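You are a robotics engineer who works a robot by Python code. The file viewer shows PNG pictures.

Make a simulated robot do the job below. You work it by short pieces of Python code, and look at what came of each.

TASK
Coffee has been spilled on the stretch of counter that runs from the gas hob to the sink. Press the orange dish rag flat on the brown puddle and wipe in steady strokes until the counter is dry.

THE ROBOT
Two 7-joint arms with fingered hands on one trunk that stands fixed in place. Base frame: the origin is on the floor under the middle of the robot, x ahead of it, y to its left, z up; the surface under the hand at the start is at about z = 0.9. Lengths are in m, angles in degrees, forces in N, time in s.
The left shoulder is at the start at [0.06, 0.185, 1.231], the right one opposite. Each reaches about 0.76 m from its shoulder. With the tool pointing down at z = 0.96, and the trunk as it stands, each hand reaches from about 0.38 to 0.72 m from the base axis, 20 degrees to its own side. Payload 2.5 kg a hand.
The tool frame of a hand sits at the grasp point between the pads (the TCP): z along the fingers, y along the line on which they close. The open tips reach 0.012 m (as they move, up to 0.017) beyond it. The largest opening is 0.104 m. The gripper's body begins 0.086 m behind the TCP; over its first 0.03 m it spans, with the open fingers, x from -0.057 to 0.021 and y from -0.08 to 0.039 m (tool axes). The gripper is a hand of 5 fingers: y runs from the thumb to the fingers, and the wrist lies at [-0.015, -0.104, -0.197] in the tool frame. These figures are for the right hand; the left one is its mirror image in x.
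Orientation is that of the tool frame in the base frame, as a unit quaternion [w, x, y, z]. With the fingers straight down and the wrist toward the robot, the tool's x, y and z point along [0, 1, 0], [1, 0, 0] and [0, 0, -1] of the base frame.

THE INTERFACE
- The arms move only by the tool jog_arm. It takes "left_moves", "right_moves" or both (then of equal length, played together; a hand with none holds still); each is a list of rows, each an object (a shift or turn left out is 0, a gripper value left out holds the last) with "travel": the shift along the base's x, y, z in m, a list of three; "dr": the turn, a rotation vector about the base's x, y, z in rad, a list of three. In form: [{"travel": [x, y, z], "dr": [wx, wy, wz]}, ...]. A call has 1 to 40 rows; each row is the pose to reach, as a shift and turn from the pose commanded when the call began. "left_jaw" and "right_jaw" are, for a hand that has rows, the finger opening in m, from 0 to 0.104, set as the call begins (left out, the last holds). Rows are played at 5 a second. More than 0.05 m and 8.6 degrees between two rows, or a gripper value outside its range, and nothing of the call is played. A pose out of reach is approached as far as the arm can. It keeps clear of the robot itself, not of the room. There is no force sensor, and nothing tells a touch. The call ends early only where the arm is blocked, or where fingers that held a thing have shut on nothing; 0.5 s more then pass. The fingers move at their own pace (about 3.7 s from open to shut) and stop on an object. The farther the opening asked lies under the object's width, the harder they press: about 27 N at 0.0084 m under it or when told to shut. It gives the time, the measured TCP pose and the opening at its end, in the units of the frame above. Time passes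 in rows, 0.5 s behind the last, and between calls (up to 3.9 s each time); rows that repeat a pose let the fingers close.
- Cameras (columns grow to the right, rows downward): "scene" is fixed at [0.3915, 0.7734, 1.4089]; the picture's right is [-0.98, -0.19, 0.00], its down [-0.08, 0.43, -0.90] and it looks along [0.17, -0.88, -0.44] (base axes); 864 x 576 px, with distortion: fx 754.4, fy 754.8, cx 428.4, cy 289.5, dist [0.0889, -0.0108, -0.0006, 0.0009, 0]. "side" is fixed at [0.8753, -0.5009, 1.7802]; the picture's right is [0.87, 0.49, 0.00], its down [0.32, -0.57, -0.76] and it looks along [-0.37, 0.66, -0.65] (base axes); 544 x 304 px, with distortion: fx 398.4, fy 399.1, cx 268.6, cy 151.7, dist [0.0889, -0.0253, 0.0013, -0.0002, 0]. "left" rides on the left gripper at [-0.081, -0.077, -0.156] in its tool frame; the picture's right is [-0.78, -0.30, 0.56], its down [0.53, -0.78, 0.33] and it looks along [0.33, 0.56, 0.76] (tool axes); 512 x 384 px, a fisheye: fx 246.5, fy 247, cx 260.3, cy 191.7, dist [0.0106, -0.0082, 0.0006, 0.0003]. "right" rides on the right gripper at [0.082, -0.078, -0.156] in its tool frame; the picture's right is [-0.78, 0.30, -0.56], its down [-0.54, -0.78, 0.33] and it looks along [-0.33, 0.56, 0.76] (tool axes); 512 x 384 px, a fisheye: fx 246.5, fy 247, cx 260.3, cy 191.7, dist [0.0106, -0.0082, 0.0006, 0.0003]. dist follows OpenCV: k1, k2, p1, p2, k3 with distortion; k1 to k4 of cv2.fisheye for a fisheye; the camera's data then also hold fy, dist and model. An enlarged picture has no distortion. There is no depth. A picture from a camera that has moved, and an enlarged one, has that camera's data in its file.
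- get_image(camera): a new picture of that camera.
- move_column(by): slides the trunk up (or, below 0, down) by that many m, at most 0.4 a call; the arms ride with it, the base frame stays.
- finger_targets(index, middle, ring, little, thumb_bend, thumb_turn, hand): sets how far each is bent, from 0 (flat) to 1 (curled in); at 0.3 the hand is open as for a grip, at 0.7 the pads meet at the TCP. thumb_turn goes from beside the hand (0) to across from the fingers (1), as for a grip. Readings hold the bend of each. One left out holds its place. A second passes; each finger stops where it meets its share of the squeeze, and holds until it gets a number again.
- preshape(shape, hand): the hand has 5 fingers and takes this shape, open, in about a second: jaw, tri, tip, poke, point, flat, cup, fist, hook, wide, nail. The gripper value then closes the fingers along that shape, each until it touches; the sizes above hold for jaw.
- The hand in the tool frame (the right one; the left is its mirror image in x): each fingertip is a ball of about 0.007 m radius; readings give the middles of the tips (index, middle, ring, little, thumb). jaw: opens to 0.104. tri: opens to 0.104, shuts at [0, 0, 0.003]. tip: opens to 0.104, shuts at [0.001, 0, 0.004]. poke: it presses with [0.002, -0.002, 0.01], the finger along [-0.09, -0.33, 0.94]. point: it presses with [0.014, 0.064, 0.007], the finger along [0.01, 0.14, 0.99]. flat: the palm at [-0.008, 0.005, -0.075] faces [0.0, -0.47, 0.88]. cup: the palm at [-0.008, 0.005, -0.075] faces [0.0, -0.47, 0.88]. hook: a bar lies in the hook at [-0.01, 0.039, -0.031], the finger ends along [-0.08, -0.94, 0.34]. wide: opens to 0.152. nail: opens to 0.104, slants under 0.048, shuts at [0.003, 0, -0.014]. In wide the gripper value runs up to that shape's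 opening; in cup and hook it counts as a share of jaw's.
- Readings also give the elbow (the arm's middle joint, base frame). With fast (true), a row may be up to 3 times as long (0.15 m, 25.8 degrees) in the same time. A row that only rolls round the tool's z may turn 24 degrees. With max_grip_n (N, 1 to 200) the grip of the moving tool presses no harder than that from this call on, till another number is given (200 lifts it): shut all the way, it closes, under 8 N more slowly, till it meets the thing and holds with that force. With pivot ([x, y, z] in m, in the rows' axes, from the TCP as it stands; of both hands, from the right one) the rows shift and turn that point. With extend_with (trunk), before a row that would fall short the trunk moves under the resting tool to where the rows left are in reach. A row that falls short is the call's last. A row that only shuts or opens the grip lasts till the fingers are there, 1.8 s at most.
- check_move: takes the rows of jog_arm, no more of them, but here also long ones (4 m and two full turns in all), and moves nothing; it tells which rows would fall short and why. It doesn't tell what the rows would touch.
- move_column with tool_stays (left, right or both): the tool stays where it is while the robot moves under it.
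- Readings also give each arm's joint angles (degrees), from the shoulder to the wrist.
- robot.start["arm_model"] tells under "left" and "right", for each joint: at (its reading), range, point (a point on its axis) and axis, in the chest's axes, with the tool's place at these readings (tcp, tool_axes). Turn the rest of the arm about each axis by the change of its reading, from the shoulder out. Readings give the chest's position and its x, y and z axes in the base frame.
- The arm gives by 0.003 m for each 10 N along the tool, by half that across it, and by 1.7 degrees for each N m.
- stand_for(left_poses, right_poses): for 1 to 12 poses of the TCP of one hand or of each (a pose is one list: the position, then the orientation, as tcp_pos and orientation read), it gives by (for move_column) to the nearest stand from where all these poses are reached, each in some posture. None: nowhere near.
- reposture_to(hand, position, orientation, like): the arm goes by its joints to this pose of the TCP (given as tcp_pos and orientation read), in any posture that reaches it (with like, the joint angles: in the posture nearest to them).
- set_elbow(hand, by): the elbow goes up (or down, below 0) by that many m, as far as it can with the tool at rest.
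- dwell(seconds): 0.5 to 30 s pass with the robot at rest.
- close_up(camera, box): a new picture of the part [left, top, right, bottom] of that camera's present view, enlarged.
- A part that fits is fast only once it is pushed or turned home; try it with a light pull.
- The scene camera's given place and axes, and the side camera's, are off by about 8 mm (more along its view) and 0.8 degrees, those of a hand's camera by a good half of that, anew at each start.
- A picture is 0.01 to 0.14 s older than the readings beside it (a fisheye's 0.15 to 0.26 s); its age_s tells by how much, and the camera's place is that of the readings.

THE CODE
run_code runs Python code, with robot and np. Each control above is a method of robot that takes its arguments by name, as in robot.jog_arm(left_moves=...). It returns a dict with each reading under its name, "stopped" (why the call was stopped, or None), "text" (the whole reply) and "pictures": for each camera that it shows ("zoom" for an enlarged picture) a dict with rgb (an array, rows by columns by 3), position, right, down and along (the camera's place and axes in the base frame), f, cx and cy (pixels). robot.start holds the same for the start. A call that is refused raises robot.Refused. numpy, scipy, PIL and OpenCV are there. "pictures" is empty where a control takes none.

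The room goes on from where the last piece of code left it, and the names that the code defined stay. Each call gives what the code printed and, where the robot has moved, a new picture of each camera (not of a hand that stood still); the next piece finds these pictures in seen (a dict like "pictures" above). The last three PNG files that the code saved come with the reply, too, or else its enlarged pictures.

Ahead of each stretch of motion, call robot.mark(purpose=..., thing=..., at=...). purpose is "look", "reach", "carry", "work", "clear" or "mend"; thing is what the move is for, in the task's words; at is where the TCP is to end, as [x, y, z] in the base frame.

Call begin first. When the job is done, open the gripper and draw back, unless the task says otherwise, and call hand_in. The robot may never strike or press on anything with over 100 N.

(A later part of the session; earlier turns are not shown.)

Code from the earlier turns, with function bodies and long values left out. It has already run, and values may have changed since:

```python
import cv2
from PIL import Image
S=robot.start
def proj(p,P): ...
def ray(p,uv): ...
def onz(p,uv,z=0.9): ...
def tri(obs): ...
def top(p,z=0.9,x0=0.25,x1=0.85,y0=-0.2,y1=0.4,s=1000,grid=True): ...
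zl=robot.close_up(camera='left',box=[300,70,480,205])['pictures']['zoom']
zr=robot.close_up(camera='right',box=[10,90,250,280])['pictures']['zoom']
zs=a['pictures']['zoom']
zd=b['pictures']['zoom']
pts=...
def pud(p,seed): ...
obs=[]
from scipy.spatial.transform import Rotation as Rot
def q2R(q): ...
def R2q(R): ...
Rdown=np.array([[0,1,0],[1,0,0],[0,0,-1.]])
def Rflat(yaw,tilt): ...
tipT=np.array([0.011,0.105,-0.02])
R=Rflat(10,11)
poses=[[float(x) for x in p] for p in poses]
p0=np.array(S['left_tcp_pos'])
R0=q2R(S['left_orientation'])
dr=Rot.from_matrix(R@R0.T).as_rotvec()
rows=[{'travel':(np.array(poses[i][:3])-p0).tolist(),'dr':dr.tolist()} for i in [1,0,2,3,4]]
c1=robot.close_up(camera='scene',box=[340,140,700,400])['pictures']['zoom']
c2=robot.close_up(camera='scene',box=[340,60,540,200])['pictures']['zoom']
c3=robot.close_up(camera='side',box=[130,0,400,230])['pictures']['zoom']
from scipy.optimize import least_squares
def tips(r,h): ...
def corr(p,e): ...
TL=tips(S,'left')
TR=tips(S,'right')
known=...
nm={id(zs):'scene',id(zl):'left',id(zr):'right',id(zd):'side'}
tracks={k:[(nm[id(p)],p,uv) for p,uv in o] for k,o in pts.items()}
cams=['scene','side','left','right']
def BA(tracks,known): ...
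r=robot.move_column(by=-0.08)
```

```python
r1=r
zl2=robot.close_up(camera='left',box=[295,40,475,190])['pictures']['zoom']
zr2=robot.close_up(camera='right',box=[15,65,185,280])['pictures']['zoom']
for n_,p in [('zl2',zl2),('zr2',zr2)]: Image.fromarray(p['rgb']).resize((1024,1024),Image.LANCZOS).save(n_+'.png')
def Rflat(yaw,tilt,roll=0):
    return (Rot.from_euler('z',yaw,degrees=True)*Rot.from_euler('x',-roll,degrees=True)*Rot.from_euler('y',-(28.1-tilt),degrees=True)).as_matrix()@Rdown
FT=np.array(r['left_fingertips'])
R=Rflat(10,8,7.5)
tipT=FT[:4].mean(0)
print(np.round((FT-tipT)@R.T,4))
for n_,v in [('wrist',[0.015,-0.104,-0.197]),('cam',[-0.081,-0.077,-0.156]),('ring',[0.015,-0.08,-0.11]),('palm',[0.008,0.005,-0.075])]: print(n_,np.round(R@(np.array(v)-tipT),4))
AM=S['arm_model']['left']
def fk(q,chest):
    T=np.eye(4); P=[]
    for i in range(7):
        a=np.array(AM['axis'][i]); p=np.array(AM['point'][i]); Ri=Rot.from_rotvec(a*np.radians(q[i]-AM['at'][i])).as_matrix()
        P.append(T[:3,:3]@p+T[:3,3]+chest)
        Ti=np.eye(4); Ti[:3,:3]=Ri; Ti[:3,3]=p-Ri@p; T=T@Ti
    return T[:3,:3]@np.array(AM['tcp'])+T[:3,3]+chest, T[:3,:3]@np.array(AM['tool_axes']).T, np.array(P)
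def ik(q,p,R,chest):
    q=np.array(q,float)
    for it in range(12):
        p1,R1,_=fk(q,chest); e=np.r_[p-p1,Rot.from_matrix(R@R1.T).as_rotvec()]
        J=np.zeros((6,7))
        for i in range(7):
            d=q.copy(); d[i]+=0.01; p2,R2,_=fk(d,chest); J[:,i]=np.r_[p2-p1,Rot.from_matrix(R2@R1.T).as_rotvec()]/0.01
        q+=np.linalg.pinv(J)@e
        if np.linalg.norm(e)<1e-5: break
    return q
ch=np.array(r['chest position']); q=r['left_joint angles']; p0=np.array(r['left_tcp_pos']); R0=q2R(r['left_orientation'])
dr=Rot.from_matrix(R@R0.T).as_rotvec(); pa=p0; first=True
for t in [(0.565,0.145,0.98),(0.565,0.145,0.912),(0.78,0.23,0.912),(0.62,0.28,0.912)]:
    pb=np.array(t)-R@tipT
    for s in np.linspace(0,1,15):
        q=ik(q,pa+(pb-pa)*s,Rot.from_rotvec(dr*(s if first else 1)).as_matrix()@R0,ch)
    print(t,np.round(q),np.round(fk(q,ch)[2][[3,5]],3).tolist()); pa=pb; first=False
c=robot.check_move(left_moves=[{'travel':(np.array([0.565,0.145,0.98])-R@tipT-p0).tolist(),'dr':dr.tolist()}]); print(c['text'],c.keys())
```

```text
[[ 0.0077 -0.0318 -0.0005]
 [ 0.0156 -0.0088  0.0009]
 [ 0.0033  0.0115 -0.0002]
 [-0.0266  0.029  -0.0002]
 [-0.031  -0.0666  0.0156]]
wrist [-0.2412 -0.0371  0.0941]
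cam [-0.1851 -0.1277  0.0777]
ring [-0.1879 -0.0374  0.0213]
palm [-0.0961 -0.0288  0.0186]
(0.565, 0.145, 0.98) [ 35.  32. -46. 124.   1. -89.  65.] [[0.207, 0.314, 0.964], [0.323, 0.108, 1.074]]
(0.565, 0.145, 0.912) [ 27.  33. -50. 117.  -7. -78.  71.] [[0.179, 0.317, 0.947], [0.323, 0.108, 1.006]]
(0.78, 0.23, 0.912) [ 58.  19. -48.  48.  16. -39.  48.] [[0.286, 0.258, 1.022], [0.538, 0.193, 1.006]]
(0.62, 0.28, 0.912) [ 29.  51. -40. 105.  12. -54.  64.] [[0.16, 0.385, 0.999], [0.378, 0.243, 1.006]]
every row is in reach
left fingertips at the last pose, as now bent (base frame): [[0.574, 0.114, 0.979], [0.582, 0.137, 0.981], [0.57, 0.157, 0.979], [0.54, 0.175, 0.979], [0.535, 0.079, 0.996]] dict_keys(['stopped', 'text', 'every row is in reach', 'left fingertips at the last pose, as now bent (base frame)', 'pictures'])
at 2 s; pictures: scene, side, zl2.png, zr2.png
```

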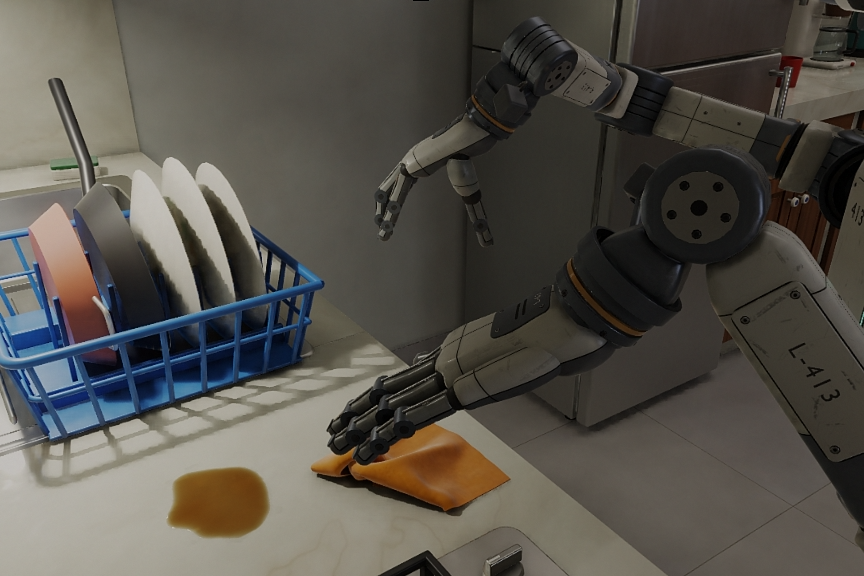

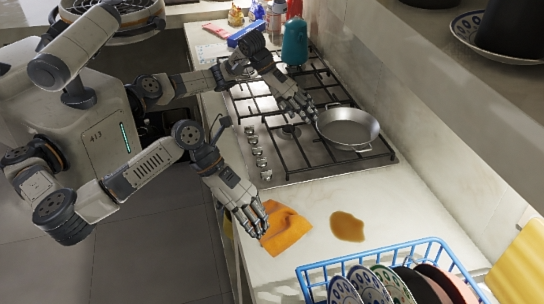

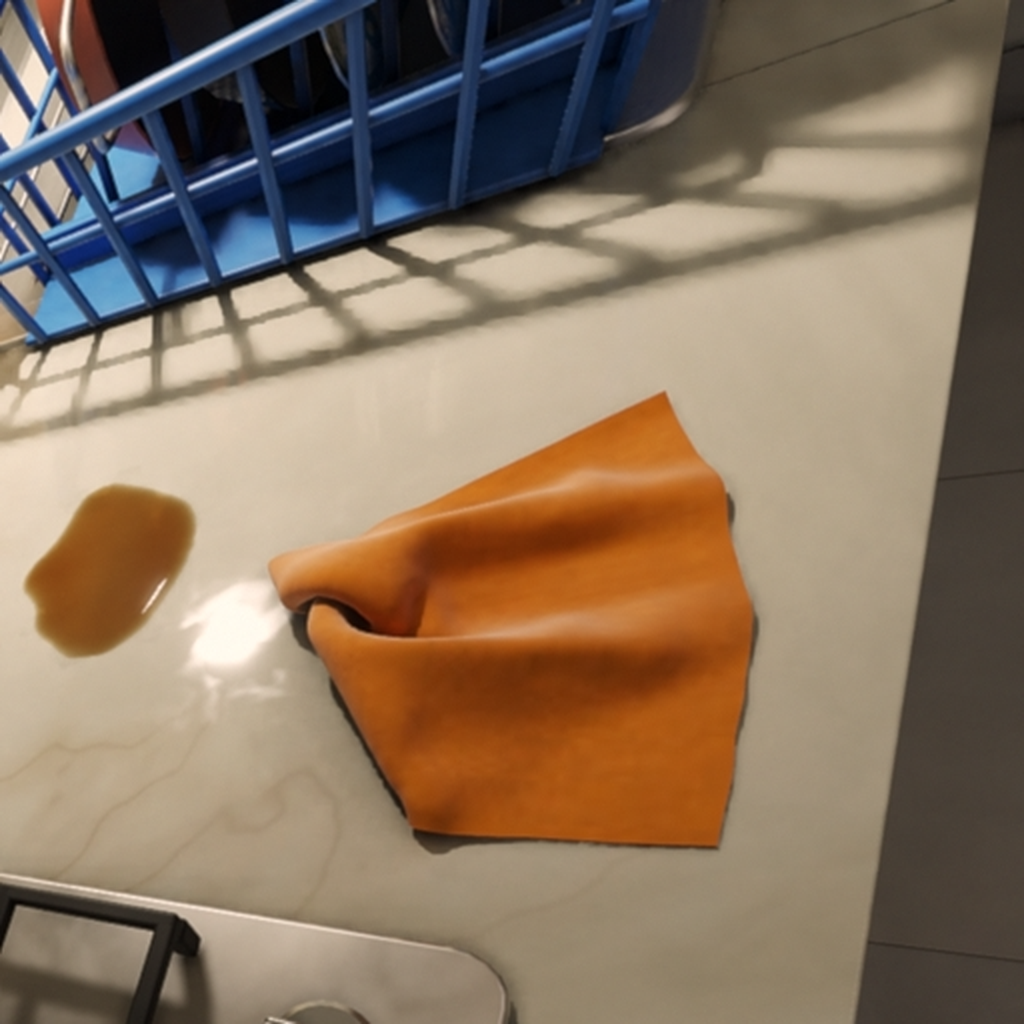

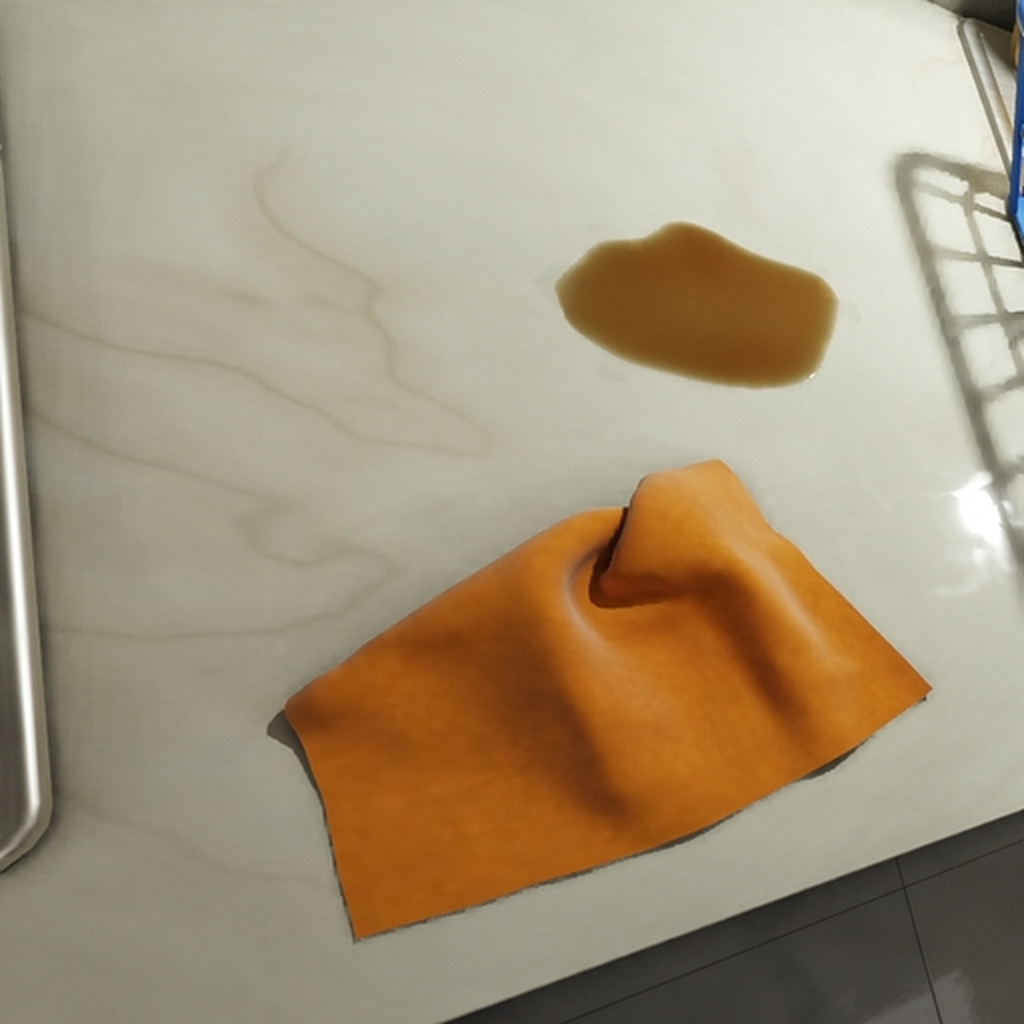

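```python
tracks['A']+=[('left',zl2,(665/2,391/2)),('right',zr2,(932/2,689/2))]
tracks['B']+=[('left',zl2,(718/2,847/2)),('right',zr2,(356/2,938/2))]
tracks['C']+=[('left',zl2,(412/2,829/2)),('right',zr2,(285/2,710/2))]
for c_,p,sd in [('left',zl2,(55,285)),('right',zr2,(350,150))]:
    W=onz(p,pud(p,sd),0.9); M=cv2.moments((W[:,:2]*1000).astype(np.float32)); ce=np.array([M['m10']/M['m00']/1000,M['m01']/M['m00']/1000,0.9])
    tracks['P'].append((c_,p,proj(p,ce)[0]))
E=BA(tracks,known)
def swivel(q,dz):
    p,Rr,P=fk(q,ch); z0=P[3,2]; q=np.array(q,float)
    while fk(q,ch)[2][3,2]<z0+dz:
        p1,R1,P1=fk(q,ch); J=np.zeros((6,7)); g=np.zeros(7)
        for i in range(7):
            d=q.copy(); d[i]+=0.01; p2,R2,P2=fk(d,ch); J[:,i]=np.r_[p2-p1,Rot.from_matrix(R2@R1.T).as_rotvec()]/0.01; g[i]=P2[3,2]-P1[3,2]
        n=np.linalg.svd(J)[2][-1]; n*=np.sign(n@g); q=ik(q+2*n,p,Rr,ch)
    return q
for dz in [0.08,0.13]:
    q=swivel(r['left_joint angles'],dz); print(dz,np.round(q)); pa=p0; first=True
    for t in [(0.565,0.145,0.98),(0.565,0.145,0.912),(0.78,0.23,0.912),(0.62,0.28,0.912)]:
        pb=np.array(t)-R@tipT
        for s in np.linspace(0,1,15):
            q=ik(q,pa+(pb-pa)*s,Rot.from_rotvec(dr*(s if first else 1)).as_matrix()@R0,ch)
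        print(t,np.round(q),np.round(fk(q,ch)[2][[3,5]],3).tolist()); pa=pb; first=False
Image.fromarray(np.hstack([top(corr(zl2,E['left']),0.905,0.38,0.82,-0.02,0.34,1600),top(corr(zr2,E['right']),0.905,0.38,0.82,-0.02,0.34,1600)])).save('top.png')
```

```text
scene [  7.4 -13.5   3.2] [-0.29  0.04  0.05]
side [11.4 -0.7 14.8] [-0.4   1.06  0.56]
left [ 1.4  6.8 14.4] [-0.09 -0.55  0.37]
right [ 8.8 -6.2  4.5] [ 0.4   0.33 -0.07]
A [0.5786 0.033  0.9096] [0.0017 0.0019 0.0019]
B [0.4199 0.1388 0.9055] [0.0017 0.002  0.0021]
C [0.4721 0.2005 0.9092] [0.0019 0.0021 0.0028]
D [0.6243 0.1691 0.912 ] [0.0022 0.0023 0.003 ]
P [0.6993 0.2229 0.905 ] [0.0019 0.002  0.0022]
cost 47.22643333217742 max 4.728943165712607
0.08 [ 146.   84. -119.  108.   89.  -80.   24.]
(0.565, 0.145, 0.98) [ 104.   38. -124.  124.   25.  -75.  122.] [[0.28, 0.335, 1.194], [0.323, 0.108, 1.074]]
(0.565, 0.145, 0.912) [  93.   34. -128.  117.   14.  -75.  128.] [[0.293, 0.322, 1.152], [0.323, 0.108, 1.006]]
(0.78, 0.23, 0.912) [  89.   19. -132.   48.   41.  -22.  102.] [[0.319, 0.258, 1.132], [0.538, 0.193, 1.006]]
(0.62, 0.28, 0.912) [  97.   54. -131.  105.    8.  -46.  118.] [[0.23, 0.395, 1.157], [0.378, 0.243, 1.006]]
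0.13 [ 186.   73. -168.  108.   98.  -66.   23.]
(0.565, 0.145, 0.98) [ 115.   30. -137.  124.   27.  -70.  133.] [[0.284, 0.307, 1.238], [0.323, 0.108, 1.074]]
(0.565, 0.145, 0.912) [ 102.   26. -139.  117.   17.  -72.  140.] [[0.304, 0.293, 1.189], [0.323, 0.108, 1.006]]
(0.78, 0.23, 0.912) [  93.   14. -148.   48.   42.  -18.  116.] [[0.324, 0.24, 1.147], [0.538, 0.193, 1.006]]
(0.62, 0.28, 0.912) [ 105.   48. -144.  105.    6.  -45.  130.] [[0.245, 0.378, 1.185], [0.378, 0.243, 1.006]]
at 2 s; pictures: top.png
```

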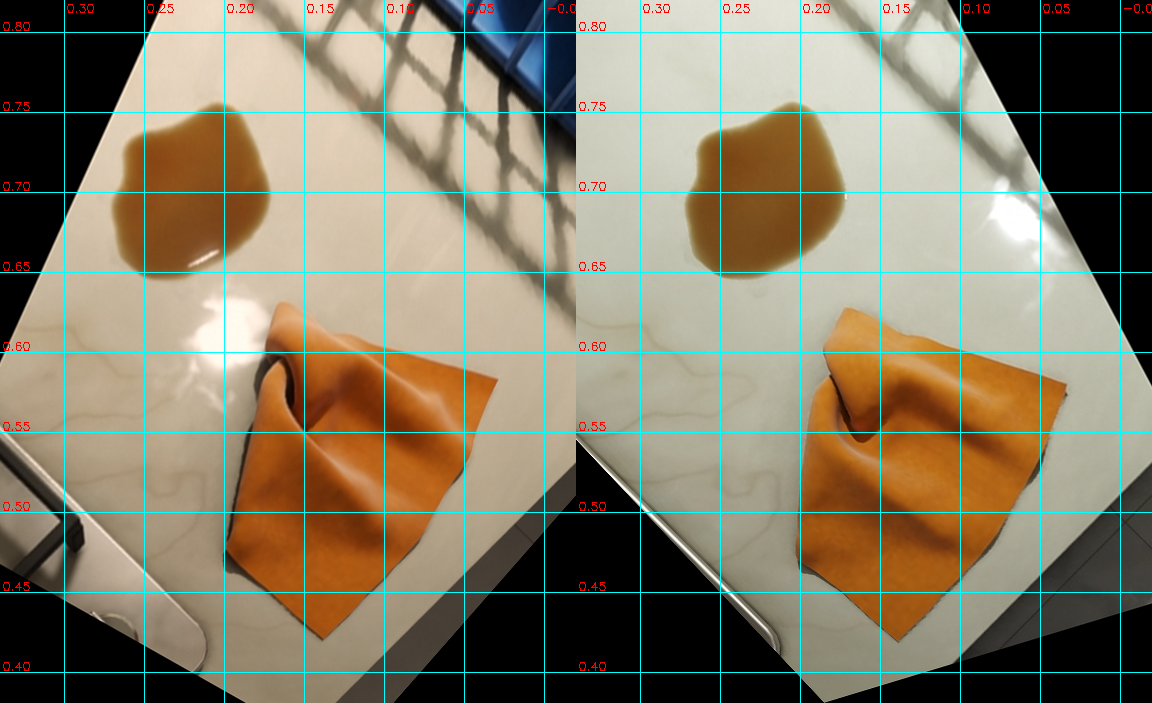

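```python
cmd={'p':p0.copy(),'R':R0.copy()}
def ease(n): 
    t=np.arange(1,n+1)/n; return t*t*(3-2*t)
def play(ps,Rs=None,**kw):
    rows=[]
    for i,p in enumerate(ps):
        d={'travel':(np.array(p)-cmd['p']).tolist()}
        if Rs is not None: d['dr']=Rot.from_matrix(Rs[i]@cmd['R'].T).as_rotvec().tolist()
        rows.append(d)
    r=robot.jog_arm(left_moves=rows,**kw)
    if r['stopped']:
        print('STOPPED',r['stopped']); cmd['p']=np.array(r['left_tcp_pos']); cmd['R']=q2R(r['left_orientation'])
    else:
        cmd['p']=np.array(ps[-1]); 
        if Rs is not None: cmd['R']=Rs[-1]
    return r
def rep(r):
    print('t',r['time_s'],'err mm',np.round((np.array(r['left_tcp_pos'])-cmd['p'])*1000,1),'rot err',np.round(np.degrees(Rot.from_matrix(q2R(r['left_orientation'])@cmd['R'].T).as_rotvec()),2))
    print('tips',np.round(tips(r,'left'),4).tolist()); print('bend',r['left_bend'],'elbow',r['left_elbow'],'q',r['left_joint angles'],'chest',r['chest position'])
pb=np.array([0.555,0.135,1.0])-R@tipT
robot.mark(purpose='reach',thing='orange dish rag',at=(np.array([0.555,0.135,0.914])-R@tipT).tolist())
s=ease(12)
ps=[p0+(pb-p0)*np.array([u,u,u**1.4]) for u in s]
Rs=[Rot.from_rotvec(dr*u).as_matrix()@R0 for u in s]
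r=play(ps,Rs); rep(r); print(r['text'][:300])
```

```text
t 5.2 err mm [ 1.8  0.6 -0.3] rot err [0.11 0.21 0.32]
tips [[0.5647, 0.1042, 0.9989], [0.5725, 0.1272, 1.0004], [0.56, 0.1475, 0.9993], [0.53, 0.1648, 0.9995], [0.5263, 0.0691, 1.0151]]
bend [0.02, 0.01, 0.0, 0.01, 0.7, 0.0] elbow [0.2282, 0.3154, 0.9827] q [41.9, 32.2, -50.8, 126.0, 4.4, -95.3, 69.2] chest [-0.0001, -0.0001, 1.1517]
time_s: 5.2
left_tcp_pos: [0.4845, 0.0934, 0.9478]
left_orientation: [0.159, 0.621, 0.762, 0.092]
left_gripper_width: 0.0
left_shape: flat
left_bend: [0.02, 0.01, 0.0, 0.01, 0.7, 0.0]
left_fingertips: [[-0.0103, 0.0931, -0.0197], [0.0106, 0.1056, -0.0196], [0.0327, 0.0981, -0.0242], [0.0549, 0.0743,
at 5 s; pictures: scene, left, side
```

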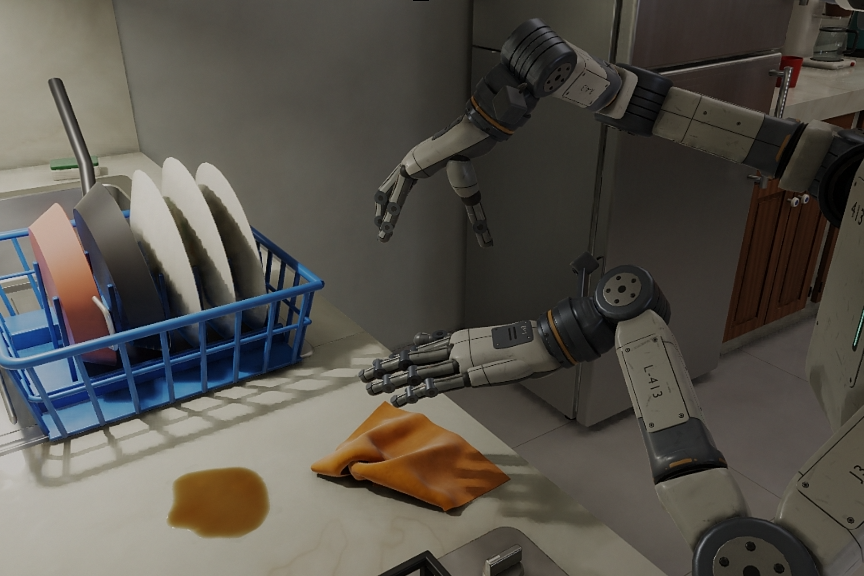

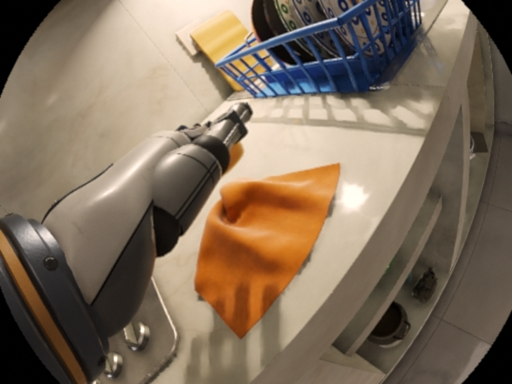

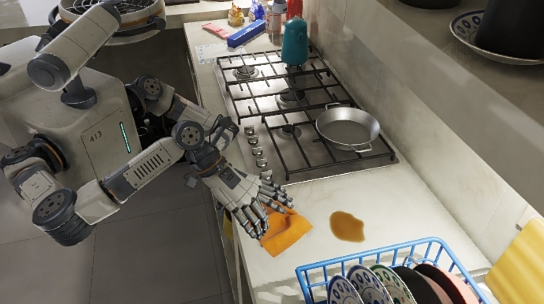

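```python
r=robot.set_elbow(hand='left',by=0.12); rep(r)
zl3=robot.close_up(camera='left',box=[175,150,365,345])['pictures']['zoom']
Image.fromarray(zl3['rgb']).resize((1024,1024),Image.LANCZOS).save('zl3.png')
c4=robot.close_up(camera='scene',box=[300,290,660,530])['pictures']['zoom']
c5=robot.close_up(camera='right',box=[0,100,220,330])['pictures']['zoom']
def overlay(p,c,r,name,sc=1,g=1):
    im=cv2.resize(np.ascontiguousarray(p['rgb']),None,fx=sc,fy=sc,interpolation=cv2.INTER_CUBIC)
    im=(255*(im/255.)**g).astype(np.uint8)
    for uv in proj(corr(p,E[c]),tips(r,'left')): cv2.circle(im,(int(uv[0]*sc),int(uv[1]*sc)),3,(255,0,0),-1)
    Image.fromarray(im).save(name)
overlay(c4,'scene',r,'c4.png',1,0.6); overlay(c5,'right',r,'c5.png',2); r2=r
```

```text
t 6.6 err mm [3.  1.3 0.7] rot err [-0.05  0.2   0.3 ]
tips [[0.565, 0.1044, 1.0007], [0.5737, 0.128, 1.0013], [0.5612, 0.1483, 1.0002], [0.5312, 0.1656, 1.0003], [0.5274, 0.0699, 1.0162]]
bend [0.01, 0.01, 0.0, 0.01, 0.7, 0.0] elbow [0.2648, 0.3544, 1.0984] q [75.6, 42.7, -87.8, 125.9, 19.7, -88.8, 98.0] chest [-0.0002, -0.0002, 1.1519]
at 7 s; pictures: scene, side, zl3.png, c4.png, c5.png
```

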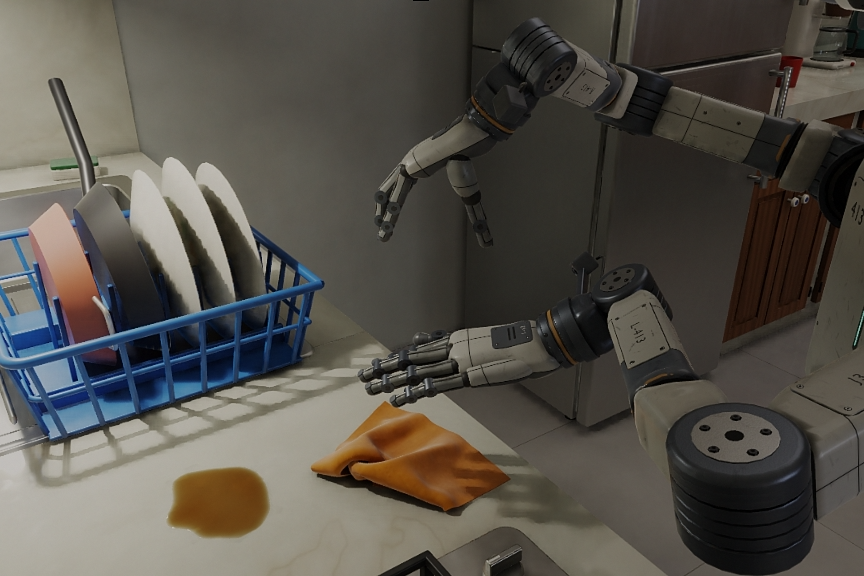

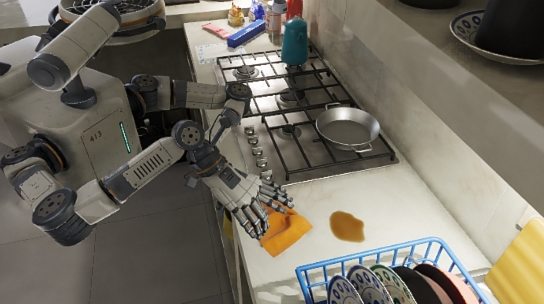

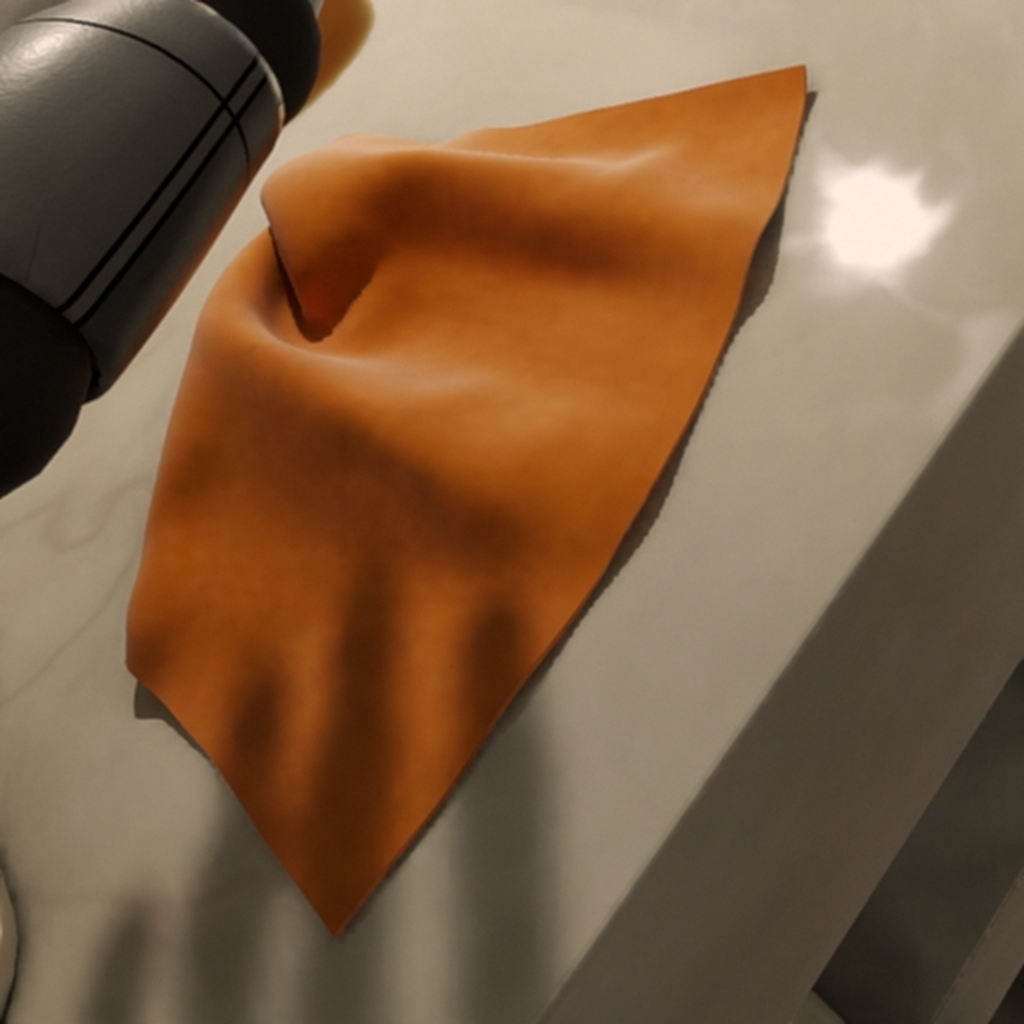

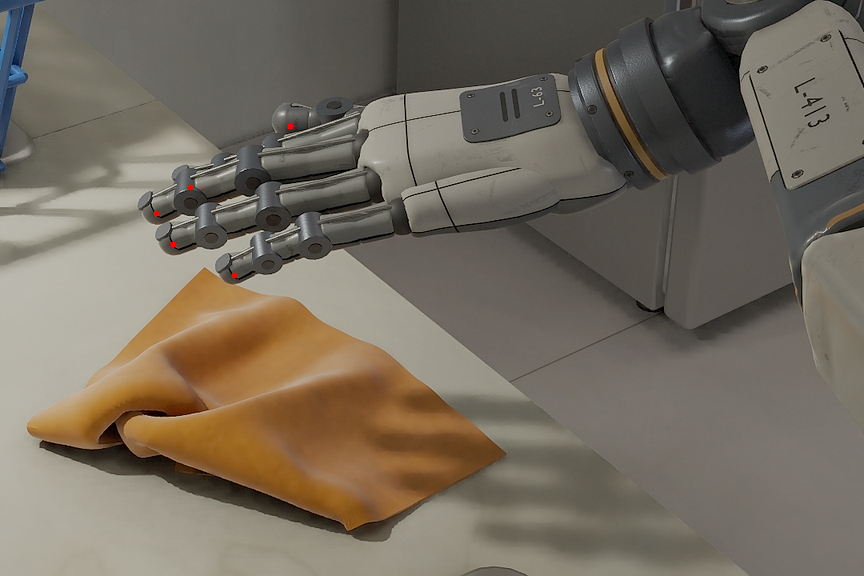

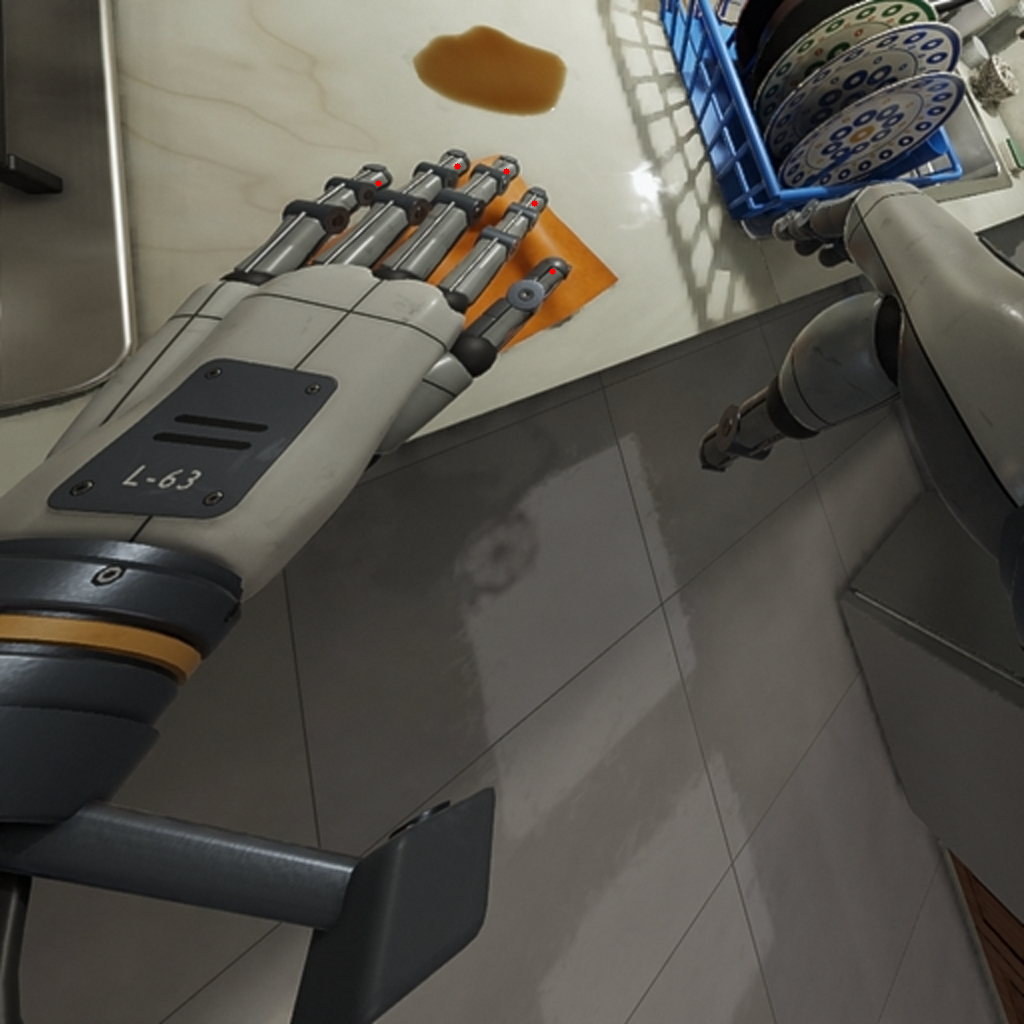

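```python
tracks['A']+=[('left',zl3,(805/2,65/2))]
tracks['B']+=[('left',zl3,(336/2,937/2))]
tracks['C']+=[('left',zl3,(128/2,668/2))]
T2=tips(r2,'left')
known+=[('scene',c4,(229,270),T2[3]),('scene',c4,(170,239),T2[2]),('scene',c4,(153,208),T2[1]),('scene',c4,(288,119),T2[4]),
('right',c5,(375/2,179/2),T2[3]),('right',c5,(456/2,163/2),T2[2]),('right',c5,(506/2,169/2),T2[1]),('right',c5,(535/2,200/2),T2[0]),('right',c5,(556/2,271/2),T2[4])]
E=BA(tracks,known)
```

```text
scene [  6.3 -15.    0.1] [-0.08 -0.08  0.15]
side [14.1 -3.8 10.1] [-0.2   1.22  0.39]
left [-1.   5.2 14. ] [ 0.19 -0.76 -0.07]
right [ 7.8 -4.5  6.1] [ 0.42  0.32 -0.14]
A [0.5779 0.0322 0.9064] [0.0008 0.0008 0.0012]
B [0.4191 0.1386 0.9021] [0.0009 0.0009 0.0012]
C [0.4716 0.2006 0.9053] [0.0011 0.0012 0.0021]
D [0.6242 0.1689 0.9087] [0.0017 0.0015 0.0026]
P [0.6997 0.2228 0.9017] [0.001  0.0009 0.0014]
cost 56.71572020209343 max 4.977996469577391
at 7 s; pictures: none, as the robot has not moved
```

```python
def tcp_for(t): return np.array(t,float)-R@tipT
pa=cmd['p'].copy(); pb=tcp_for([0.555,0.135,0.912])
robot.mark(purpose='reach',thing='orange dish rag',at=pb.tolist())
s=[0.08,0.25,0.45,0.63,0.77,0.87,0.94,0.98,1.0]
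r=play([pa+(pb-pa)*u for u in s]); rep(r)
z1=robot.close_up(camera='scene',box=[290,360,590,560])['pictures']['zoom']
z2=robot.close_up(camera='left',box=[130,70,340,290])['pictures']['zoom']
```

```text
t 8.7 err mm [ 1.6  0.6 -0.6] rot err [0.18 0.3  0.34]
tips [[0.5656, 0.1045, 0.912], [0.5723, 0.1272, 0.912], [0.5599, 0.1474, 0.911], [0.5299, 0.1647, 0.9112], [0.5262, 0.069, 0.9267]]
bend [0.01, 0.01, 0.0, 0.01, 0.7, 0.0] elbow [0.2582, 0.3429, 1.0618] q [66.0, 40.5, -96.4, 118.1, 5.1, -81.7, 105.5] chest [-0.0001, -0.0001, 1.1515]
at 9 s; pictures: scene, left, side, 027_zoom.png, 028_zoom.png
```

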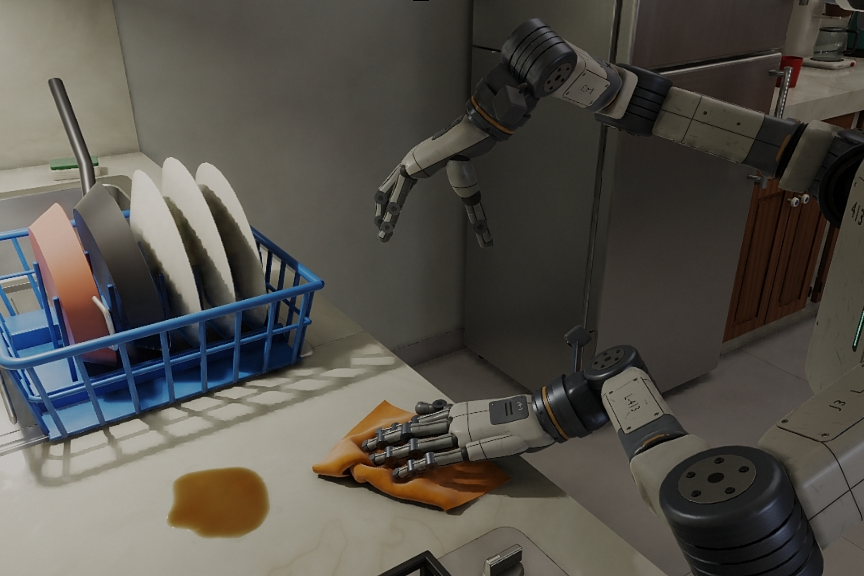

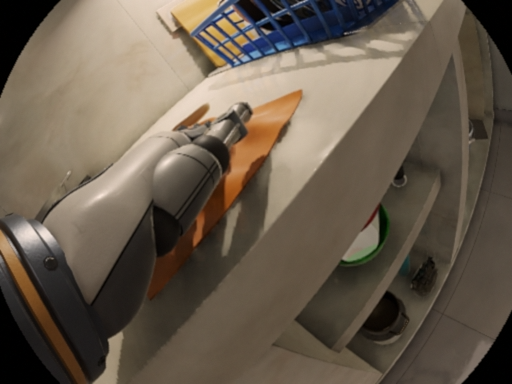

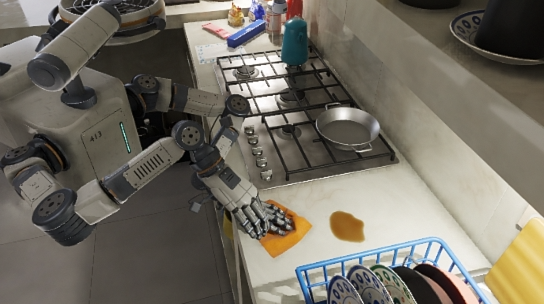

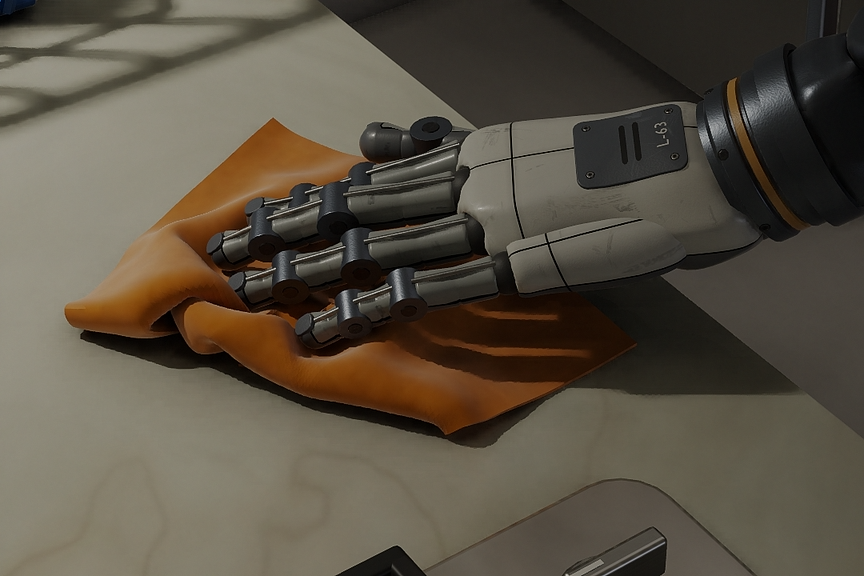

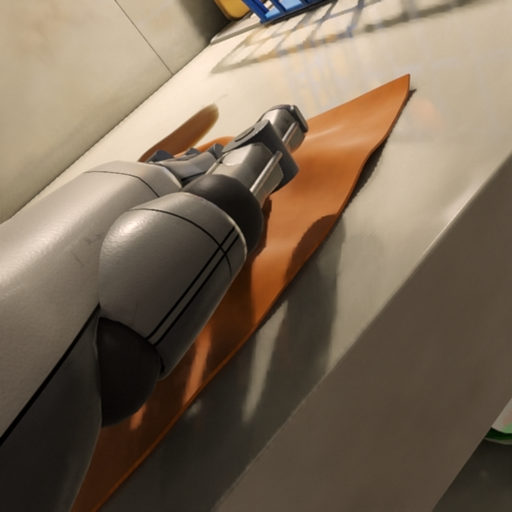

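```python
pa=cmd['p'].copy(); pb=tcp_for([0.555,0.135,0.907])
robot.mark(purpose='work',thing='press the orange dish rag flat',at=pb.tolist())
r=play([pa+(pb-pa)*u for u in [0.55,1]]); rep(r)
z1=robot.close_up(camera='scene',box=[290,360,590,560])['pictures']['zoom']
```

```text
t 9.5 err mm [0.9 0.8 0.8] rot err [ 0.27 -0.2   0.13]
tips [[0.5645, 0.1043, 0.9091], [0.5713, 0.127, 0.9092], [0.5596, 0.1481, 0.9092], [0.5293, 0.1644, 0.9089], [0.5248, 0.0689, 0.9235]]
bend [0.01, 0.01, 0.0, 0.01, 0.7, 0.0] elbow [0.2578, 0.3443, 1.0554] q [65.5, 40.5, -96.7, 117.5, 4.2, -81.3, 105.7] chest [-0.0003, -0.0002, 1.1516]
at 10 s; pictures: scene, left, side, 031_zoom.png
```

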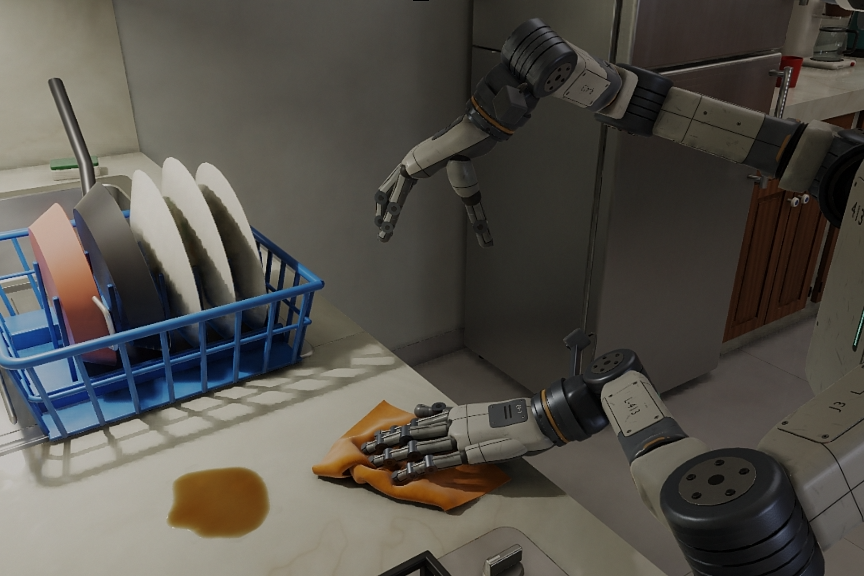

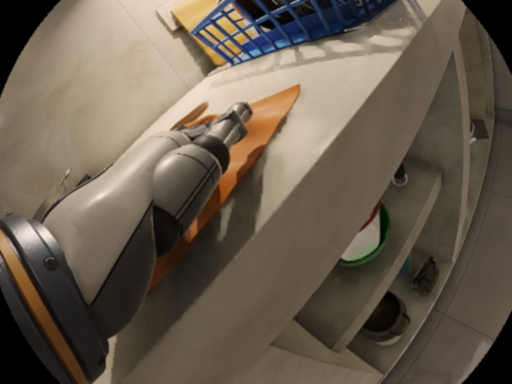

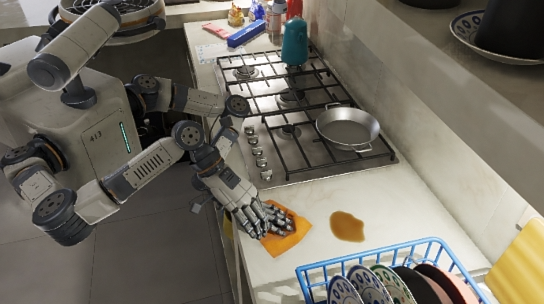

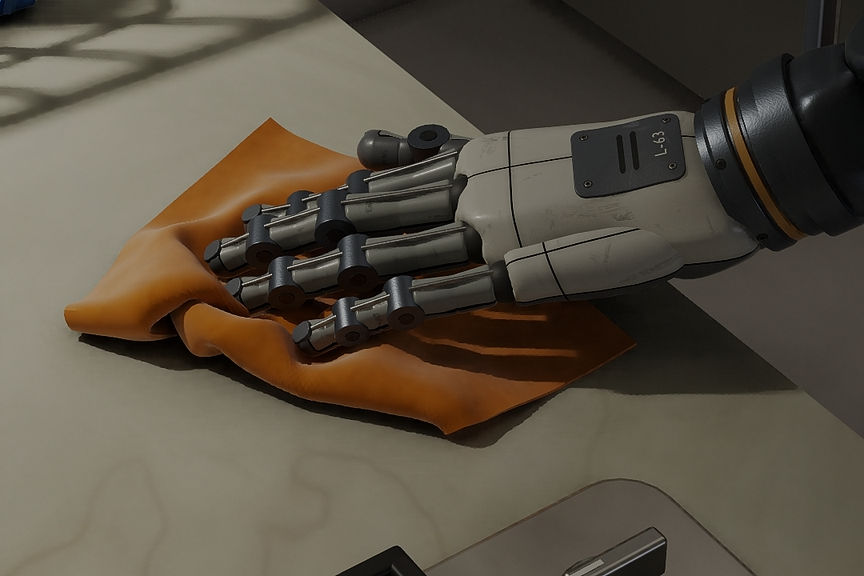

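```python
pa=cmd['p'].copy(); pb=tcp_for([0.61,0.17,0.906])
robot.mark(purpose='work',thing='slide the pressed orange dish rag onto the brown puddle',at=tcp_for([0.73,0.235,0.906]).tolist())
r=play([pa+(pb-pa)*u for u in [0.08,0.24,0.43,0.62,0.81,1]]); rep(r)
z1=robot.close_up(camera='scene',box=[150,340,510,576])['pictures']['zoom']
z2=robot.close_up(camera='right',box=[15,55,205,260])['pictures']['zoom']
```

```text
t 11.2 err mm [1.  1.  1.4] rot err [ 0.33 -0.52 -0.01]
tips [[0.6193, 0.1393, 0.9092], [0.6262, 0.1619, 0.9093], [0.6141, 0.1825, 0.9082], [0.5842, 0.1994, 0.9089], [0.5795, 0.104, 0.9233]]
bend [0.01, 0.01, 0.0, 0.0, 0.7, 0.0] elbow [0.2571, 0.3555, 1.0706] q [68.1, 43.3, -95.4, 106.9, 7.4, -67.7, 102.1] chest [-0.0005, -0.0002, 1.152]
at 11 s; pictures: scene, left, side, 034_zoom.png, 035_zoom.png
```

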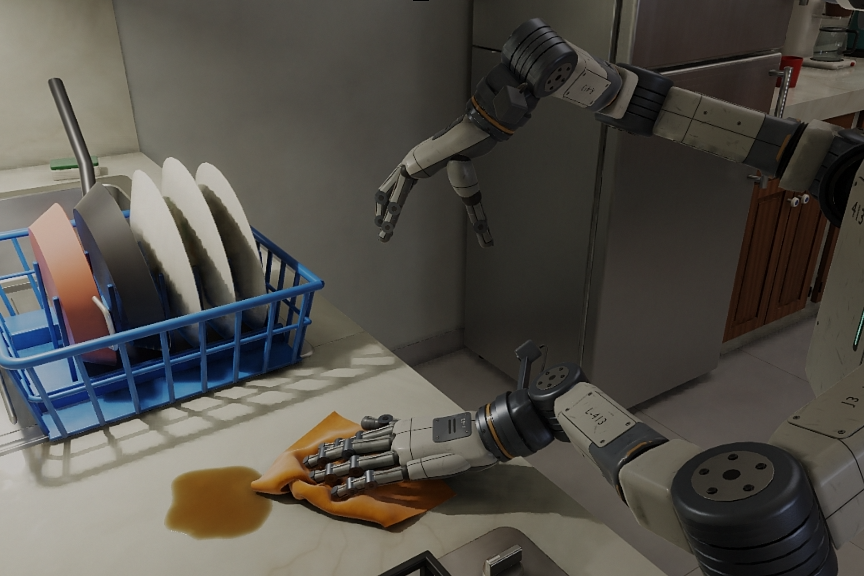

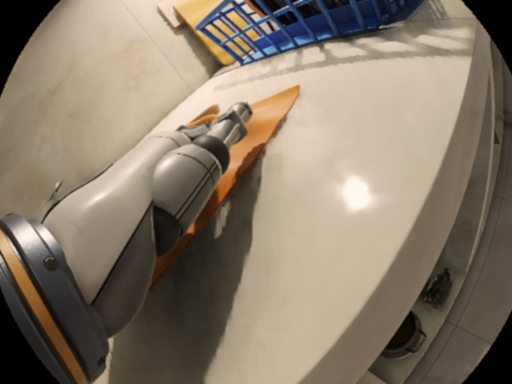

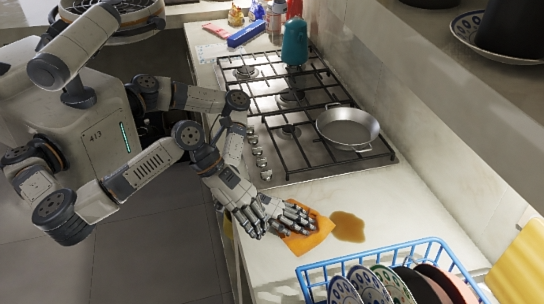

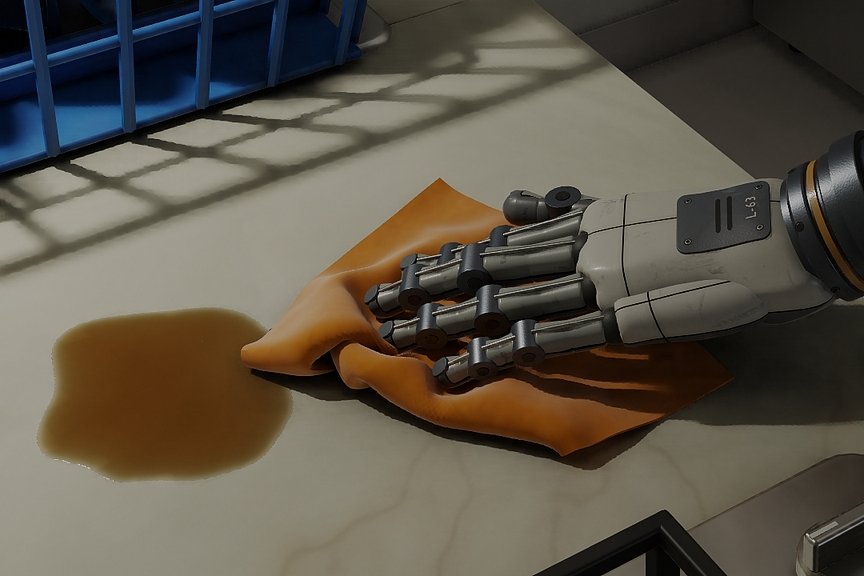

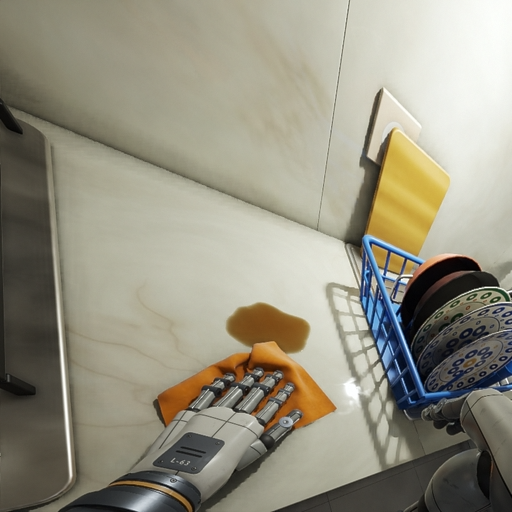

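```python
from scipy.interpolate import PchipInterpolator
def path(wps,v,z=0.906,ramp=2):
    cur=cmd['p']+R@tipT
    W=np.array([cur]+[list(w)+([z] if len(w)==2 else []) for w in wps],float)
    d=np.r_[0,np.cumsum(np.linalg.norm(np.diff(W,axis=0),axis=1))]
    f=PchipInterpolator(d,W); n=int(np.ceil(d[-1]/(v*0.2)))+1
    w=np.ones(n); w[0]=w[-1]=0.5
    return [tcp_for(f(u)) for u in np.cumsum(w)/w.sum()*d[-1]]
ps=path([(0.675,0.222),(0.775,0.24)],0.04)
robot.mark(purpose='work',thing='wipe the brown puddle with the orange dish rag',at=ps[-1].tolist())
r=play(ps); rep(r)
z1=robot.close_up(camera='scene',box=[40,350,380,576])['pictures']['zoom']
z2=robot.close_up(camera='side',box=[270,170,420,270])['pictures']['zoom']
```

```text
t 16.6 err mm [1.7 2.3 1.4] rot err [ 0.22 -0.77  0.23]
tips [[0.7838, 0.2099, 0.9092], [0.7915, 0.2337, 0.9097], [0.7781, 0.2545, 0.908], [0.7494, 0.271, 0.9089], [0.745, 0.1756, 0.9235]]
bend [0.01, 0.01, 0.0, 0.01, 0.7, 0.0] elbow [0.3028, 0.2846, 1.0831] q [75.2, 26.2, -96.9, 49.5, 30.4, -29.9, 79.9] chest [-0.001, 0.0001, 1.1508]
at 17 s; pictures: scene, left, side, 038_zoom.png, 039_zoom.png
```

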